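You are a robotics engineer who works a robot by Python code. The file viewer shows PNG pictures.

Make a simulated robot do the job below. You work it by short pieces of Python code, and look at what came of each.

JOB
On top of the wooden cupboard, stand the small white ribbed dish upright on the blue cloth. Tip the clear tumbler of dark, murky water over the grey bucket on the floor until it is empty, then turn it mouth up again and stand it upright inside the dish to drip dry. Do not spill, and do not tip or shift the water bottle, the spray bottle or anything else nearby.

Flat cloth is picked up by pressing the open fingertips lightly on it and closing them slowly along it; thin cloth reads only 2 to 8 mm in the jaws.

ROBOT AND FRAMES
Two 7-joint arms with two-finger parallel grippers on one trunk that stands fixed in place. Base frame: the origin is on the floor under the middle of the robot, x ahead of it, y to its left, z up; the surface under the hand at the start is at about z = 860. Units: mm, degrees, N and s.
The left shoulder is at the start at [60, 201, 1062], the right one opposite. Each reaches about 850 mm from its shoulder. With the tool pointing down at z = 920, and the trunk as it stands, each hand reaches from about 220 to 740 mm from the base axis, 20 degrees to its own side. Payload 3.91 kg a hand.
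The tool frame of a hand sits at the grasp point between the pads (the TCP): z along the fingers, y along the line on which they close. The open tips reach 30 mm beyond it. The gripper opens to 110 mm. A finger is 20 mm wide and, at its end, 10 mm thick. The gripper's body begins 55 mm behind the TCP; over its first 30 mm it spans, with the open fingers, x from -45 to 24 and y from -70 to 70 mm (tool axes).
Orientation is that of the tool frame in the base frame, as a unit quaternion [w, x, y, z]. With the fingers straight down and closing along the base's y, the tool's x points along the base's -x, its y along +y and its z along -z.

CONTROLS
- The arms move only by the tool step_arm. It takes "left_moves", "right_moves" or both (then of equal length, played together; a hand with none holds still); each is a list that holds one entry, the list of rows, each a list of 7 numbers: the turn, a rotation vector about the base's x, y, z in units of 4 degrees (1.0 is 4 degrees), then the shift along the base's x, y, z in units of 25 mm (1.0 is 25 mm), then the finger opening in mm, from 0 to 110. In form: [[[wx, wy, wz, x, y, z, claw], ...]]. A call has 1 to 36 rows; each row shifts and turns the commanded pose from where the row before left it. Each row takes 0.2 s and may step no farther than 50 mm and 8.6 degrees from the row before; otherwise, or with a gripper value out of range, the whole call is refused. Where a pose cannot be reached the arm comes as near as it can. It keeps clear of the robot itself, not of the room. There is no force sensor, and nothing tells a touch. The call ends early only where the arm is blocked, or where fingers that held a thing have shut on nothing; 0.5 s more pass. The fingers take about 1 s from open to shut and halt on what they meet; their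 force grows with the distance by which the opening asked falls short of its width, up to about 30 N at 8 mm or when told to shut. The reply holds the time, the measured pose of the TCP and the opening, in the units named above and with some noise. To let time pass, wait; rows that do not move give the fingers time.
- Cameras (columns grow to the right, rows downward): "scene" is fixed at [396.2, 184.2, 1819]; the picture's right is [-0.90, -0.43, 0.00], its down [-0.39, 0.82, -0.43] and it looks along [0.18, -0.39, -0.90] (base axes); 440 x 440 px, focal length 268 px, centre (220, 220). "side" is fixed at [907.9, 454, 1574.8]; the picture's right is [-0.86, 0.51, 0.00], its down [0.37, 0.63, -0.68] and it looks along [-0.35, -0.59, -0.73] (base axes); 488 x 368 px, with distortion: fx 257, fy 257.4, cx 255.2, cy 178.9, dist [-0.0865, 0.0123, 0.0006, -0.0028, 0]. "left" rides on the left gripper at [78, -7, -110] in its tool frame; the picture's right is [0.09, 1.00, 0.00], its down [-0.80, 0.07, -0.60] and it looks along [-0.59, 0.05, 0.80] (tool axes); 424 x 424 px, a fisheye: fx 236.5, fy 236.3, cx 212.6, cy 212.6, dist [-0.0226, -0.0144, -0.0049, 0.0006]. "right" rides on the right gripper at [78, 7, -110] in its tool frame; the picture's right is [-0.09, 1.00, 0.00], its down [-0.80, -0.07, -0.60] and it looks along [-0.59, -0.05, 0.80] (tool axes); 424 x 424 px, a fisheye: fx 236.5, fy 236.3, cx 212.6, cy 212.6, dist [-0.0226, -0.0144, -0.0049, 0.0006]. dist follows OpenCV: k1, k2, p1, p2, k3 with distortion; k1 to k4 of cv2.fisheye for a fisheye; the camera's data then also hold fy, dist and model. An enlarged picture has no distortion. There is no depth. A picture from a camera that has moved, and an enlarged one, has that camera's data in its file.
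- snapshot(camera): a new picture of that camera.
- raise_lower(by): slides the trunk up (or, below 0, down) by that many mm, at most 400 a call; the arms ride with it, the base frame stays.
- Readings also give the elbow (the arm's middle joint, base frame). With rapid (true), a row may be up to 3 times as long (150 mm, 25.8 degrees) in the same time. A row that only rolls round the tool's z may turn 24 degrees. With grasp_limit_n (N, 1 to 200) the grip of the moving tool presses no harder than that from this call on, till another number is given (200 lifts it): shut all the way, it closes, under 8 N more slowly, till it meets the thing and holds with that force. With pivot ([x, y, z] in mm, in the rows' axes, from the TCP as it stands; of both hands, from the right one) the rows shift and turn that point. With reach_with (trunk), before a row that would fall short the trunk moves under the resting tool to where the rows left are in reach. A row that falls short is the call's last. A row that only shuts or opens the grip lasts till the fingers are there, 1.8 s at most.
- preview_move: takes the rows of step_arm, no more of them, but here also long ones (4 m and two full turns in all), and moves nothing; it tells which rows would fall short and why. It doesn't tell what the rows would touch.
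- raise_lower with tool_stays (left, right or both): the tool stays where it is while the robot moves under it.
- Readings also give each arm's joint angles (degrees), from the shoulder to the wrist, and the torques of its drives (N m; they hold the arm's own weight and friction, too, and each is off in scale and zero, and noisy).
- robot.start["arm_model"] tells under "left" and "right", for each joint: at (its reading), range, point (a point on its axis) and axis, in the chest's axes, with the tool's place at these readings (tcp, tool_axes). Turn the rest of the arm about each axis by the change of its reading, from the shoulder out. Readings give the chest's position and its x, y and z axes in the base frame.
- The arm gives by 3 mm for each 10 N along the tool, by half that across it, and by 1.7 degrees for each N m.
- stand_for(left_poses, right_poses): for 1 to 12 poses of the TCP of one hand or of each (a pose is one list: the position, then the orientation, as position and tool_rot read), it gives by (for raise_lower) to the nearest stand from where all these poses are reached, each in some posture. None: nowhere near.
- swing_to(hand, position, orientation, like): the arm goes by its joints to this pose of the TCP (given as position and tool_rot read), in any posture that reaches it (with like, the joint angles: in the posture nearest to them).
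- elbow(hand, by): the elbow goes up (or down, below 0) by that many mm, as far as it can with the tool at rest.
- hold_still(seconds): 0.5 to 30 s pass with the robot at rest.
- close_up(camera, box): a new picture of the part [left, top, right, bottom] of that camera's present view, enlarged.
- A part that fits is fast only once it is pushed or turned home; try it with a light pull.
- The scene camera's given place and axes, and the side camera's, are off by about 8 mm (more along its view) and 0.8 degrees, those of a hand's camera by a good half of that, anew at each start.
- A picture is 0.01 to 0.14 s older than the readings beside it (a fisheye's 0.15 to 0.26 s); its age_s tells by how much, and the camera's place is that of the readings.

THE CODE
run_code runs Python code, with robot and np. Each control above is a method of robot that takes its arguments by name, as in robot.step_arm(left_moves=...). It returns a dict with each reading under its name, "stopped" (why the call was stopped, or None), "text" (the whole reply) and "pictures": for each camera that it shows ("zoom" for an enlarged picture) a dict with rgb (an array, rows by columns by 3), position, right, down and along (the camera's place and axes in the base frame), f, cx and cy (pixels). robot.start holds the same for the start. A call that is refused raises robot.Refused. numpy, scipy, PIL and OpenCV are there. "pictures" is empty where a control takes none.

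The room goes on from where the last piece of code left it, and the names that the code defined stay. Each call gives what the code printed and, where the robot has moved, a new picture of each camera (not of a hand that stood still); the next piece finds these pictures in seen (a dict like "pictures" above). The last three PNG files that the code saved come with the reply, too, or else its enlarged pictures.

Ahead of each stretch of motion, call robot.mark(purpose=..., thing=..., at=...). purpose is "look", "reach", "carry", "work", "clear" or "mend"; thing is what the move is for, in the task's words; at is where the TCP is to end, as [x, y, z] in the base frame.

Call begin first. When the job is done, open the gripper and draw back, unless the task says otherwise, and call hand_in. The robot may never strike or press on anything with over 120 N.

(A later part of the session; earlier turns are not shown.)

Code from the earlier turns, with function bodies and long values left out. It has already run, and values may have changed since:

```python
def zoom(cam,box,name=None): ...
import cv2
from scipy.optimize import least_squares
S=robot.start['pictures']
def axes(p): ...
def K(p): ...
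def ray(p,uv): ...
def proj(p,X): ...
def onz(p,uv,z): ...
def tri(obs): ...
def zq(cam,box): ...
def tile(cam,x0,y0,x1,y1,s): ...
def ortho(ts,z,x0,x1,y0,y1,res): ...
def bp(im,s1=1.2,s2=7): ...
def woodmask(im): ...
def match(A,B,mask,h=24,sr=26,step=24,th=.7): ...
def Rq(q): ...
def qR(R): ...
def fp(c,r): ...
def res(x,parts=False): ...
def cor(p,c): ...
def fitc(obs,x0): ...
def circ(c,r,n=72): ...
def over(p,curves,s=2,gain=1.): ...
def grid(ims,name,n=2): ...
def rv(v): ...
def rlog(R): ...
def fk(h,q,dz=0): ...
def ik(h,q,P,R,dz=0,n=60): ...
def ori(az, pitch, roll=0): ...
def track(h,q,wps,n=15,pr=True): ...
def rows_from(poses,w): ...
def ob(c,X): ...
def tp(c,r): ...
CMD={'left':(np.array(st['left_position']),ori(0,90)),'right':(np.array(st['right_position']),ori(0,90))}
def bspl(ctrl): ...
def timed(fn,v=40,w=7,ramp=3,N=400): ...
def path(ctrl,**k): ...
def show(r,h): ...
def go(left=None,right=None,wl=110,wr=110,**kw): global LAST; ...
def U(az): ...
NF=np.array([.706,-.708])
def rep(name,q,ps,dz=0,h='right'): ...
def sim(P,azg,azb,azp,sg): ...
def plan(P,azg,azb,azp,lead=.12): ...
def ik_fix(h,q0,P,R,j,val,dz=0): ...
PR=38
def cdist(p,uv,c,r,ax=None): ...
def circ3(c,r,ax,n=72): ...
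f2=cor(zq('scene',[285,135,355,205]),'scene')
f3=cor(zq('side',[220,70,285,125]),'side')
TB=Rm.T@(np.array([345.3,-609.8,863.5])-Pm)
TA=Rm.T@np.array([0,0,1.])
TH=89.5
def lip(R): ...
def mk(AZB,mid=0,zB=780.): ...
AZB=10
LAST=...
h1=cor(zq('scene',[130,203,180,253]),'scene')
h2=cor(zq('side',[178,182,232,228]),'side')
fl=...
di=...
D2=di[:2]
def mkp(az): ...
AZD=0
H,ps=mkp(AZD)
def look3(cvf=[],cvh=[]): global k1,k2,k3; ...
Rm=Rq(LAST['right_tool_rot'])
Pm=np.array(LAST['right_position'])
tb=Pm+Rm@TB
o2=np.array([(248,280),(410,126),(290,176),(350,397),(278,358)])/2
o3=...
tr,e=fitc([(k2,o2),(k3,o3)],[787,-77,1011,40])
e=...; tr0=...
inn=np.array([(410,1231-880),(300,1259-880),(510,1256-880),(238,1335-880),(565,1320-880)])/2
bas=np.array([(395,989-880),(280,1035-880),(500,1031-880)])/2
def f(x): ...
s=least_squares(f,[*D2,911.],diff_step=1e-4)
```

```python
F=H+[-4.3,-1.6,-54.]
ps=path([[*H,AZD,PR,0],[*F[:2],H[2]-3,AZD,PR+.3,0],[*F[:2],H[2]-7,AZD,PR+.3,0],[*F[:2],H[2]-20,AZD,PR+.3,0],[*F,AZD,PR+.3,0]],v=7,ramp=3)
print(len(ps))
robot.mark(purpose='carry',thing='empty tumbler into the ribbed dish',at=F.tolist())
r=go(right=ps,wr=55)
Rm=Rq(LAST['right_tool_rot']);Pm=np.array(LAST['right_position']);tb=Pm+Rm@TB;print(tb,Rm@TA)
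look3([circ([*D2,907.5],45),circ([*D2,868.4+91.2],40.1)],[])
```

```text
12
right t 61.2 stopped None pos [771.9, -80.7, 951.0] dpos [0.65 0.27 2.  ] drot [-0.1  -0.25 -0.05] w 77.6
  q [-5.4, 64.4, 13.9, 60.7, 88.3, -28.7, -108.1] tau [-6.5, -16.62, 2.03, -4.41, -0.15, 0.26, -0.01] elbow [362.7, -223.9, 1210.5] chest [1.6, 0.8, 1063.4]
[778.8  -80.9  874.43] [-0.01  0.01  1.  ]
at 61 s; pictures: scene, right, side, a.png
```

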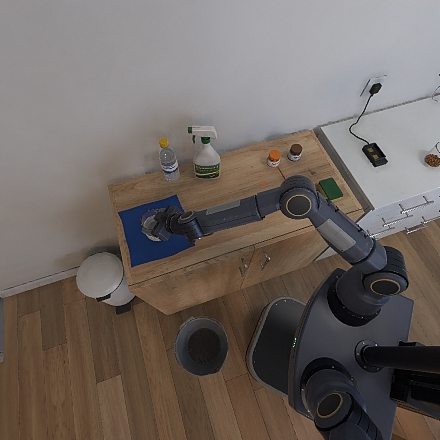

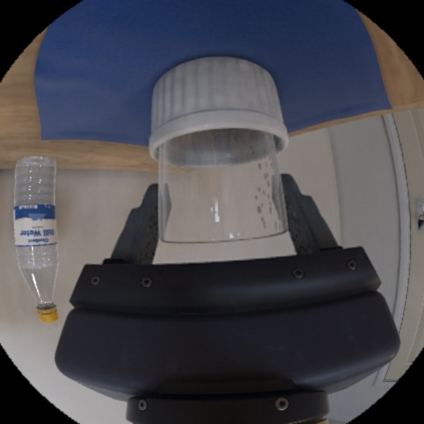

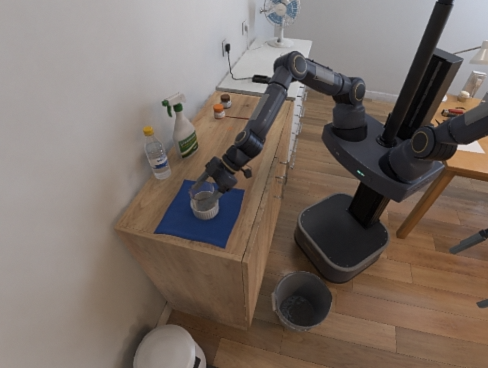

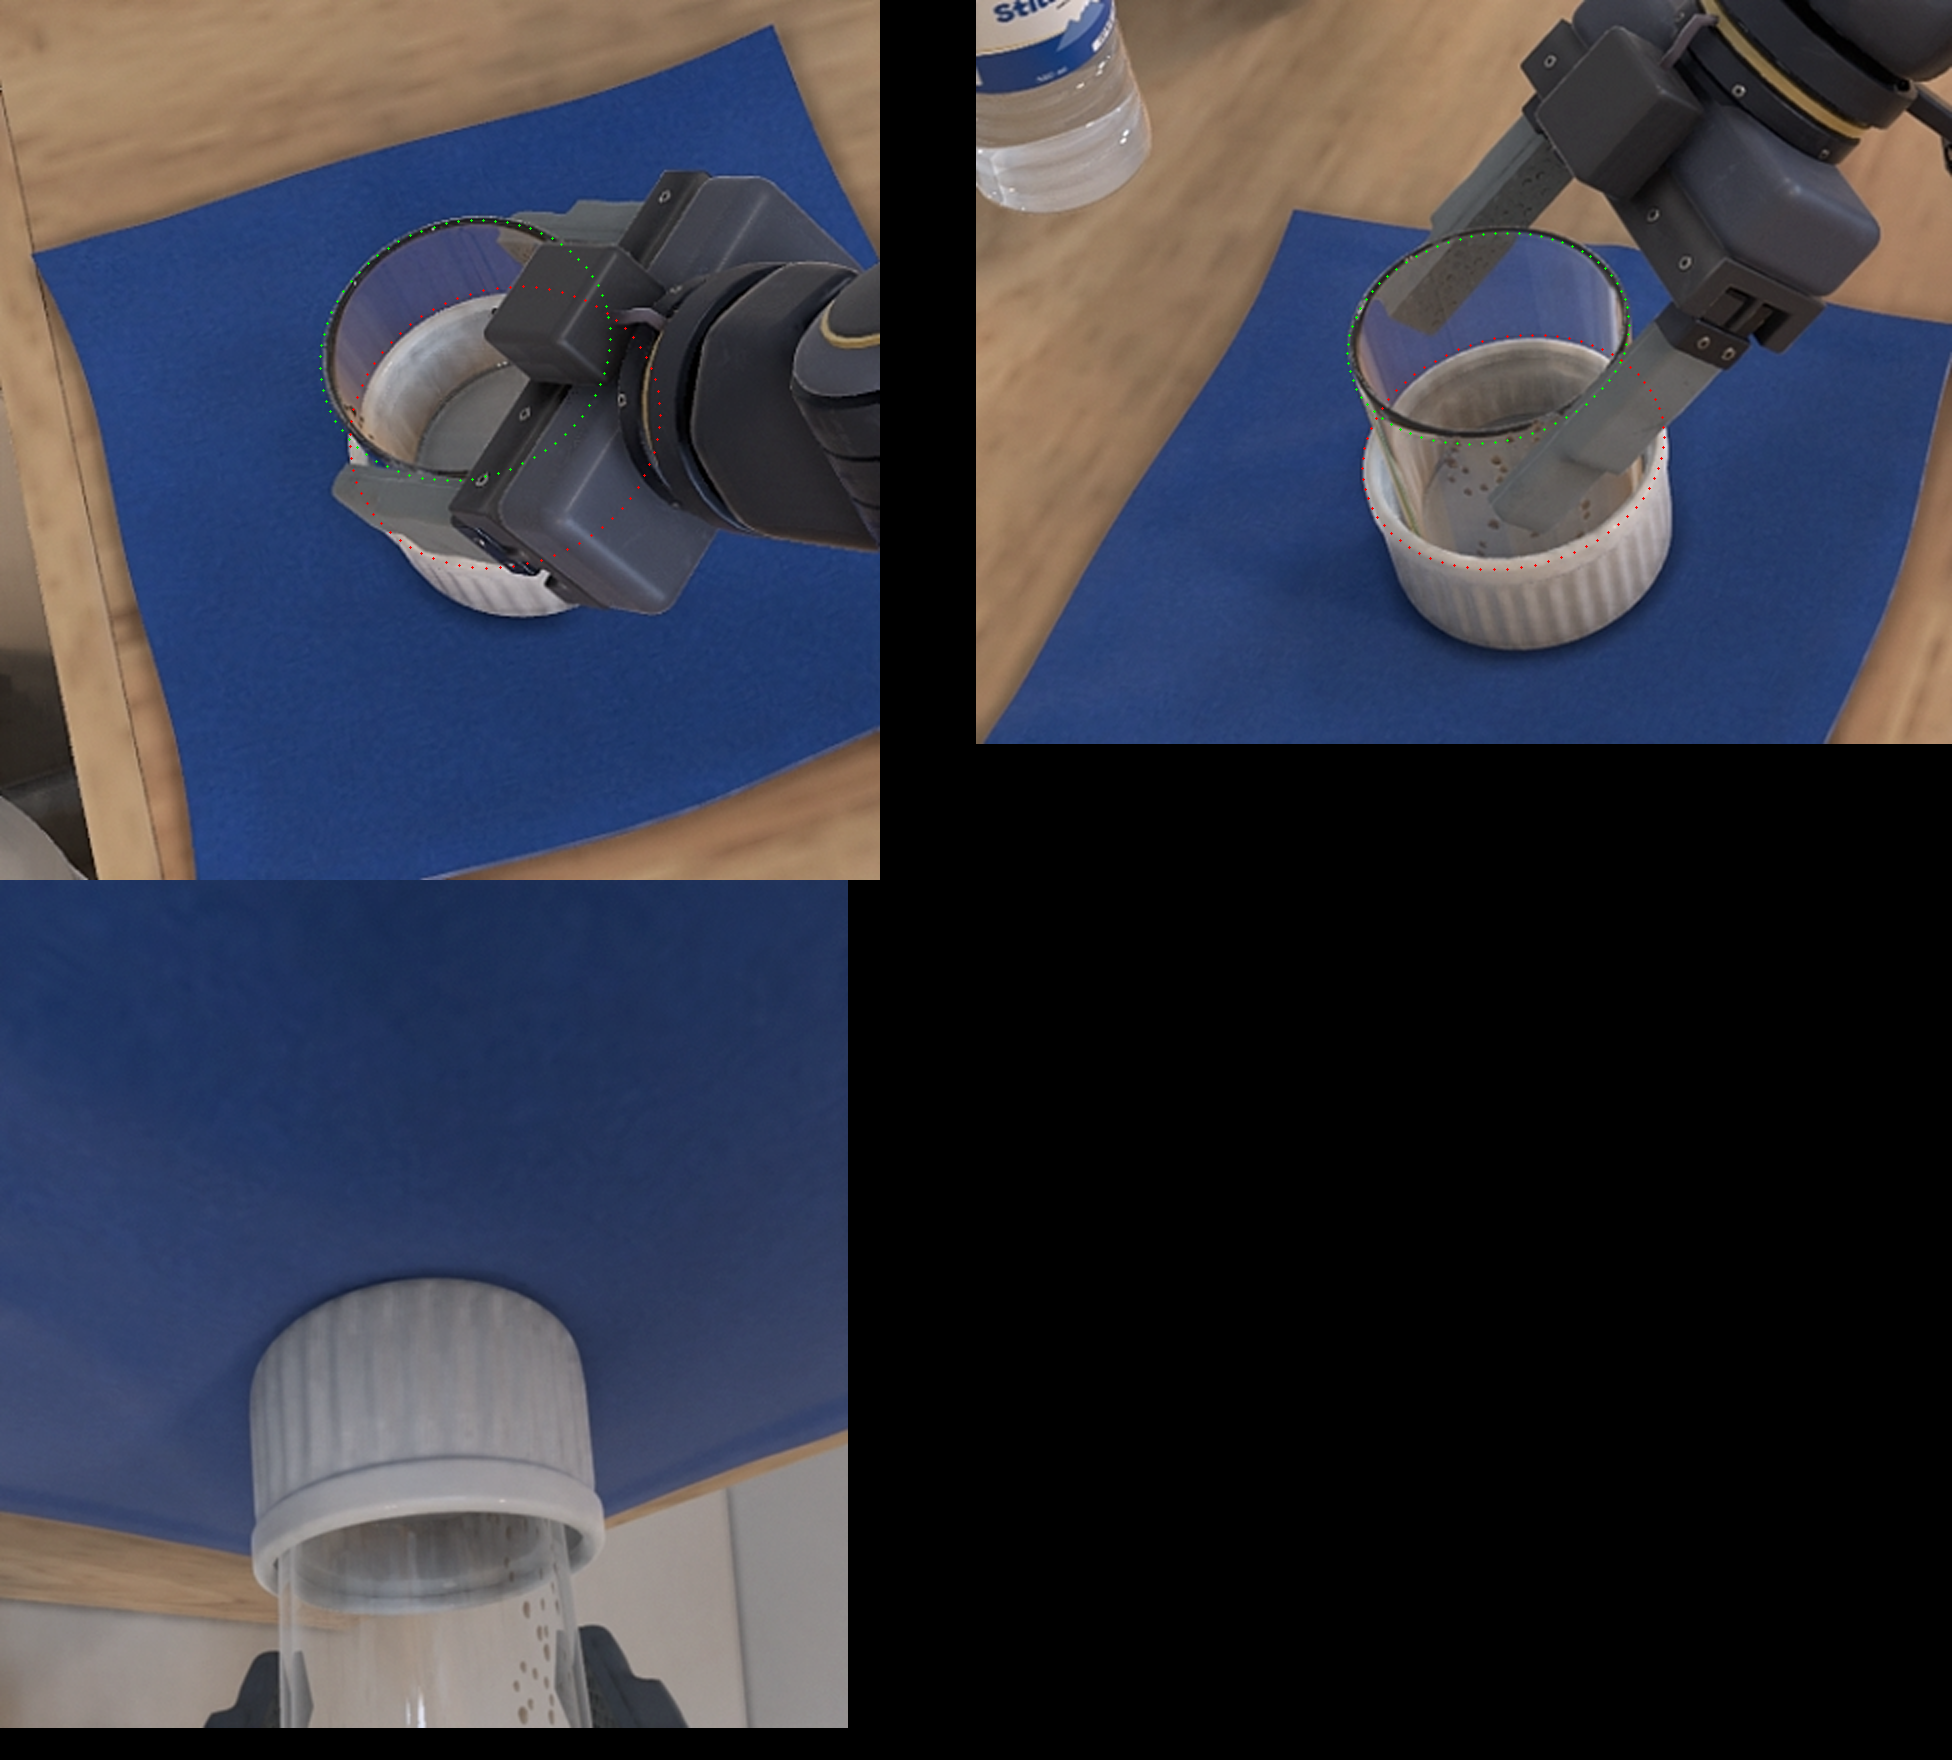

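```python
END=F+[-190,-10,160.]
ps=path([[*F,AZD,PR+.3,0],[*(F+[-35,0,35]),AZD,PR+.3,0],[*(F+[-90,0,85]),AZD,PR+.3,0],[*END,AZD,PR+.3,0]],v=35,ramp=4)
rep('out',LAST['right_joint angles'],ps)
robot.mark(purpose='clear',thing='tumbler standing in the ribbed dish',at=END.tolist())
r=go(right=[ps[0]]+ps,wr=110)
m1=cor(zq('scene',[115,192,185,262]),'scene');m2=cor(zq('side',[160,160,240,228]),'side')
m3=zq('scene',[100,110,380,390]);m4=zq('side',[105,70,385,350])
cv=[circ([*D2,907.5],45),circ([*D2,868.4+91.2],40.1)]
grid([over(m1,cv,s=2,gain=1.2),over(m2,cv,s=2,gain=1.2),over(m3,[],s=2,gain=1.2),over(m4,[],s=2,gain=1.2)],'a')
n1=robot.snapshot(camera='scene')['pictures']['scene']['rgb'];n2=robot.snapshot(camera='side')['pictures']['side']['rgb']
grid([S['scene']['rgb'],n1,np.clip(cv2.absdiff(S['scene']['rgb'],n1)*3.,0,255).astype(np.uint8),S['side']['rgb'],n2,np.clip(cv2.absdiff(S['side']['rgb'],n2)*3.,0,255).astype(np.uint8)],'b',n=3)
```

```text
out     n11 q [ -10.   26.   19.  101.   95.  -39. -101.] err 0 min|q6| 29 maxstep 6 q5 87.0 95.0 q7 -108.0 -99.0 elb [ 205. -282. 1357.] n.elb 415 n.wr 485
right t 64.7 stopped None pos [581.2, -89.9, 1108.9] dpos [-0.05  1.07 -0.1 ] drot [-0.36  0.11 -0.05] w 109.5
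  q [-10.1, 25.7, 18.8, 101.0, 95.4, -38.9, -101.5] tau [-4.23, -11.97, 2.88, -5.88, -0.5, 0.07, -0.01] elbow [205.5, -284.7, 1360.7] chest [1.3, 0.7, 1063.3]
at 65 s; pictures: scene, right, side, a.png, b.png
```

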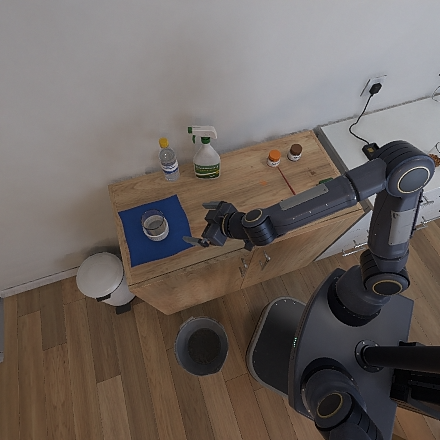

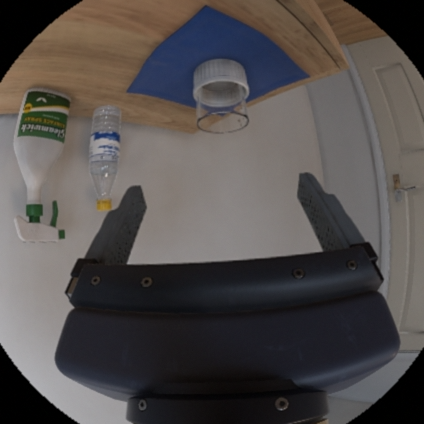

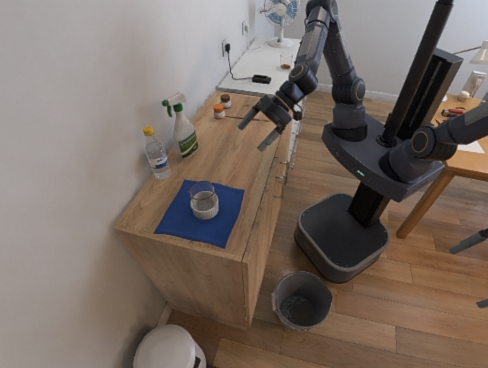

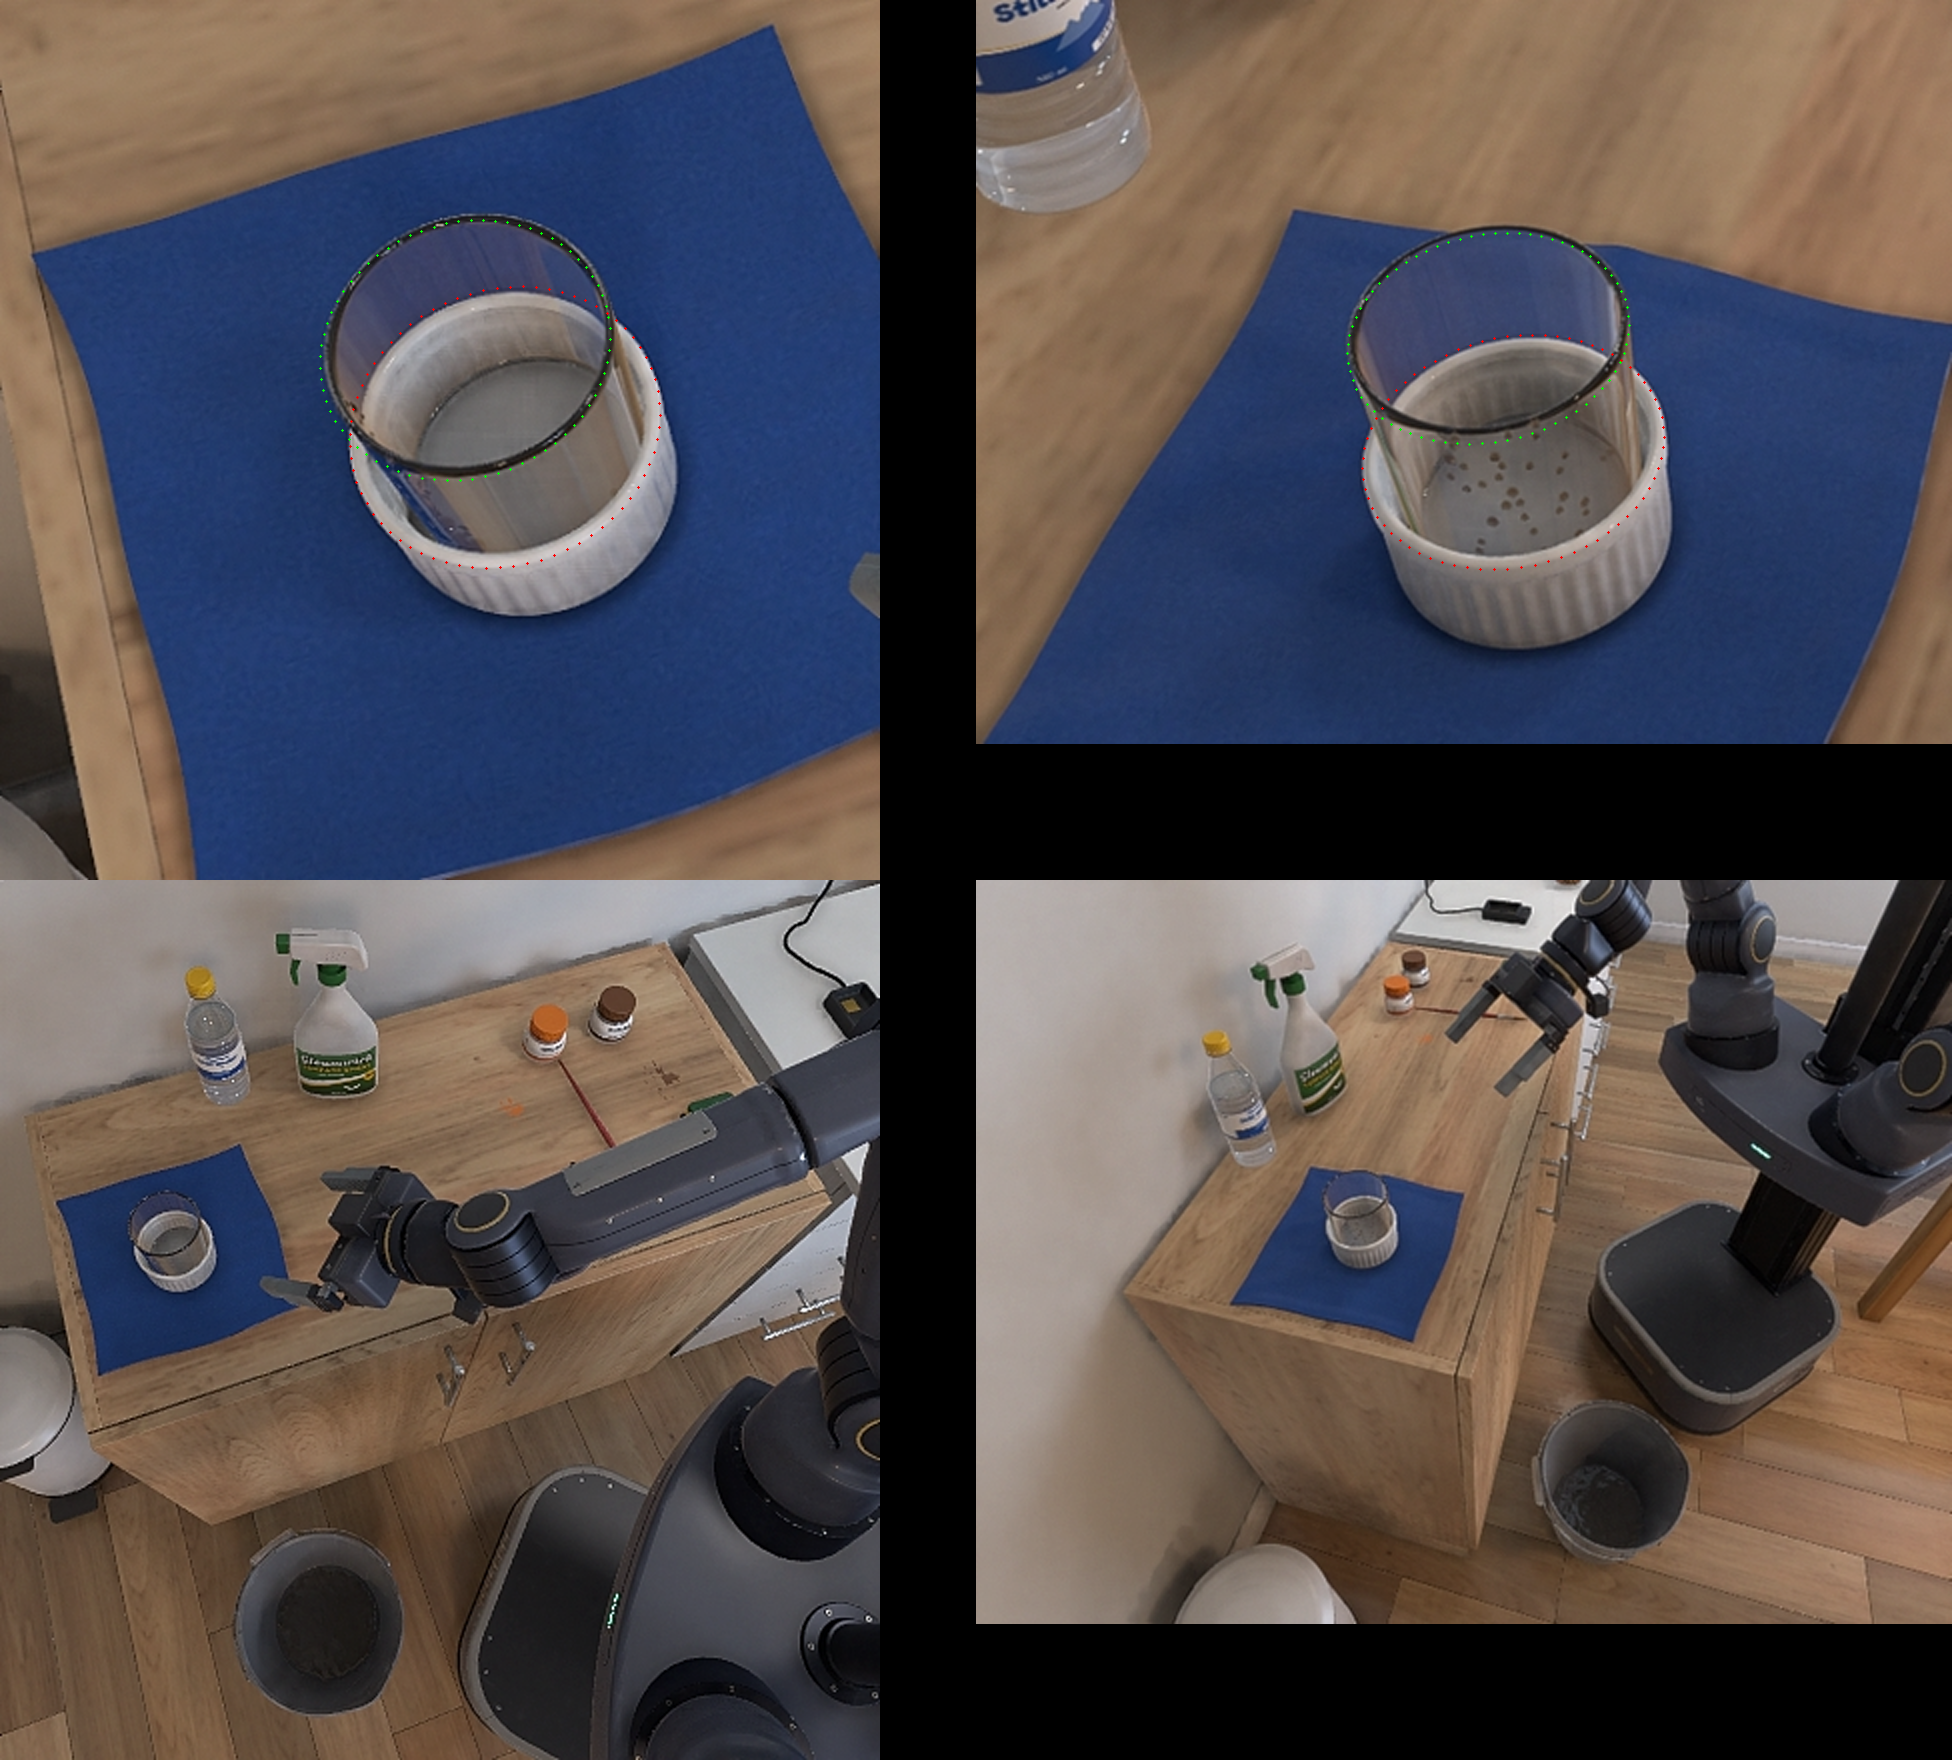

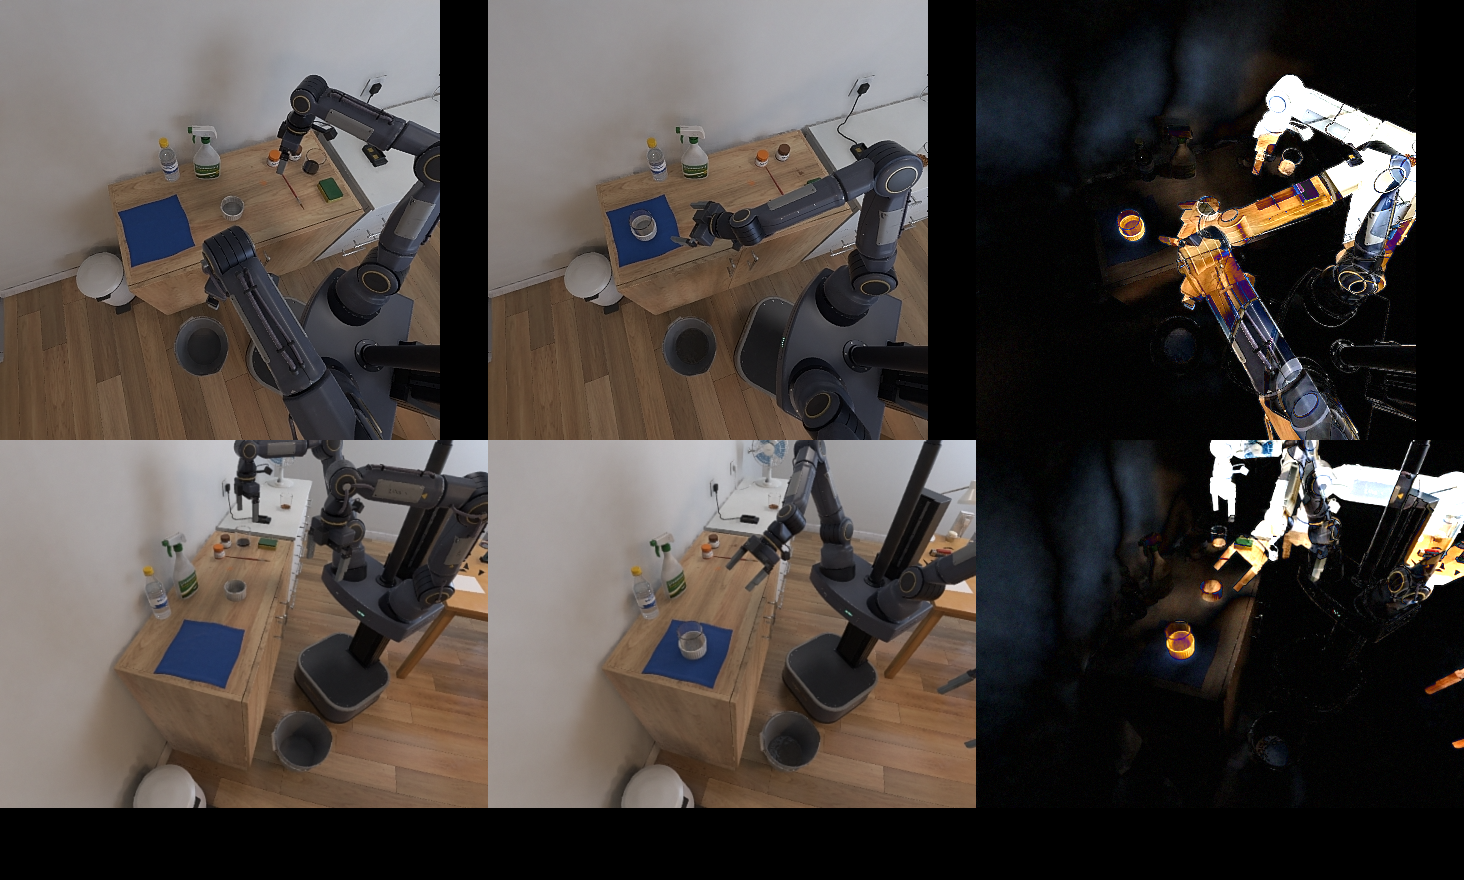

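Request:
hand_in()

```text
Handed in.
```

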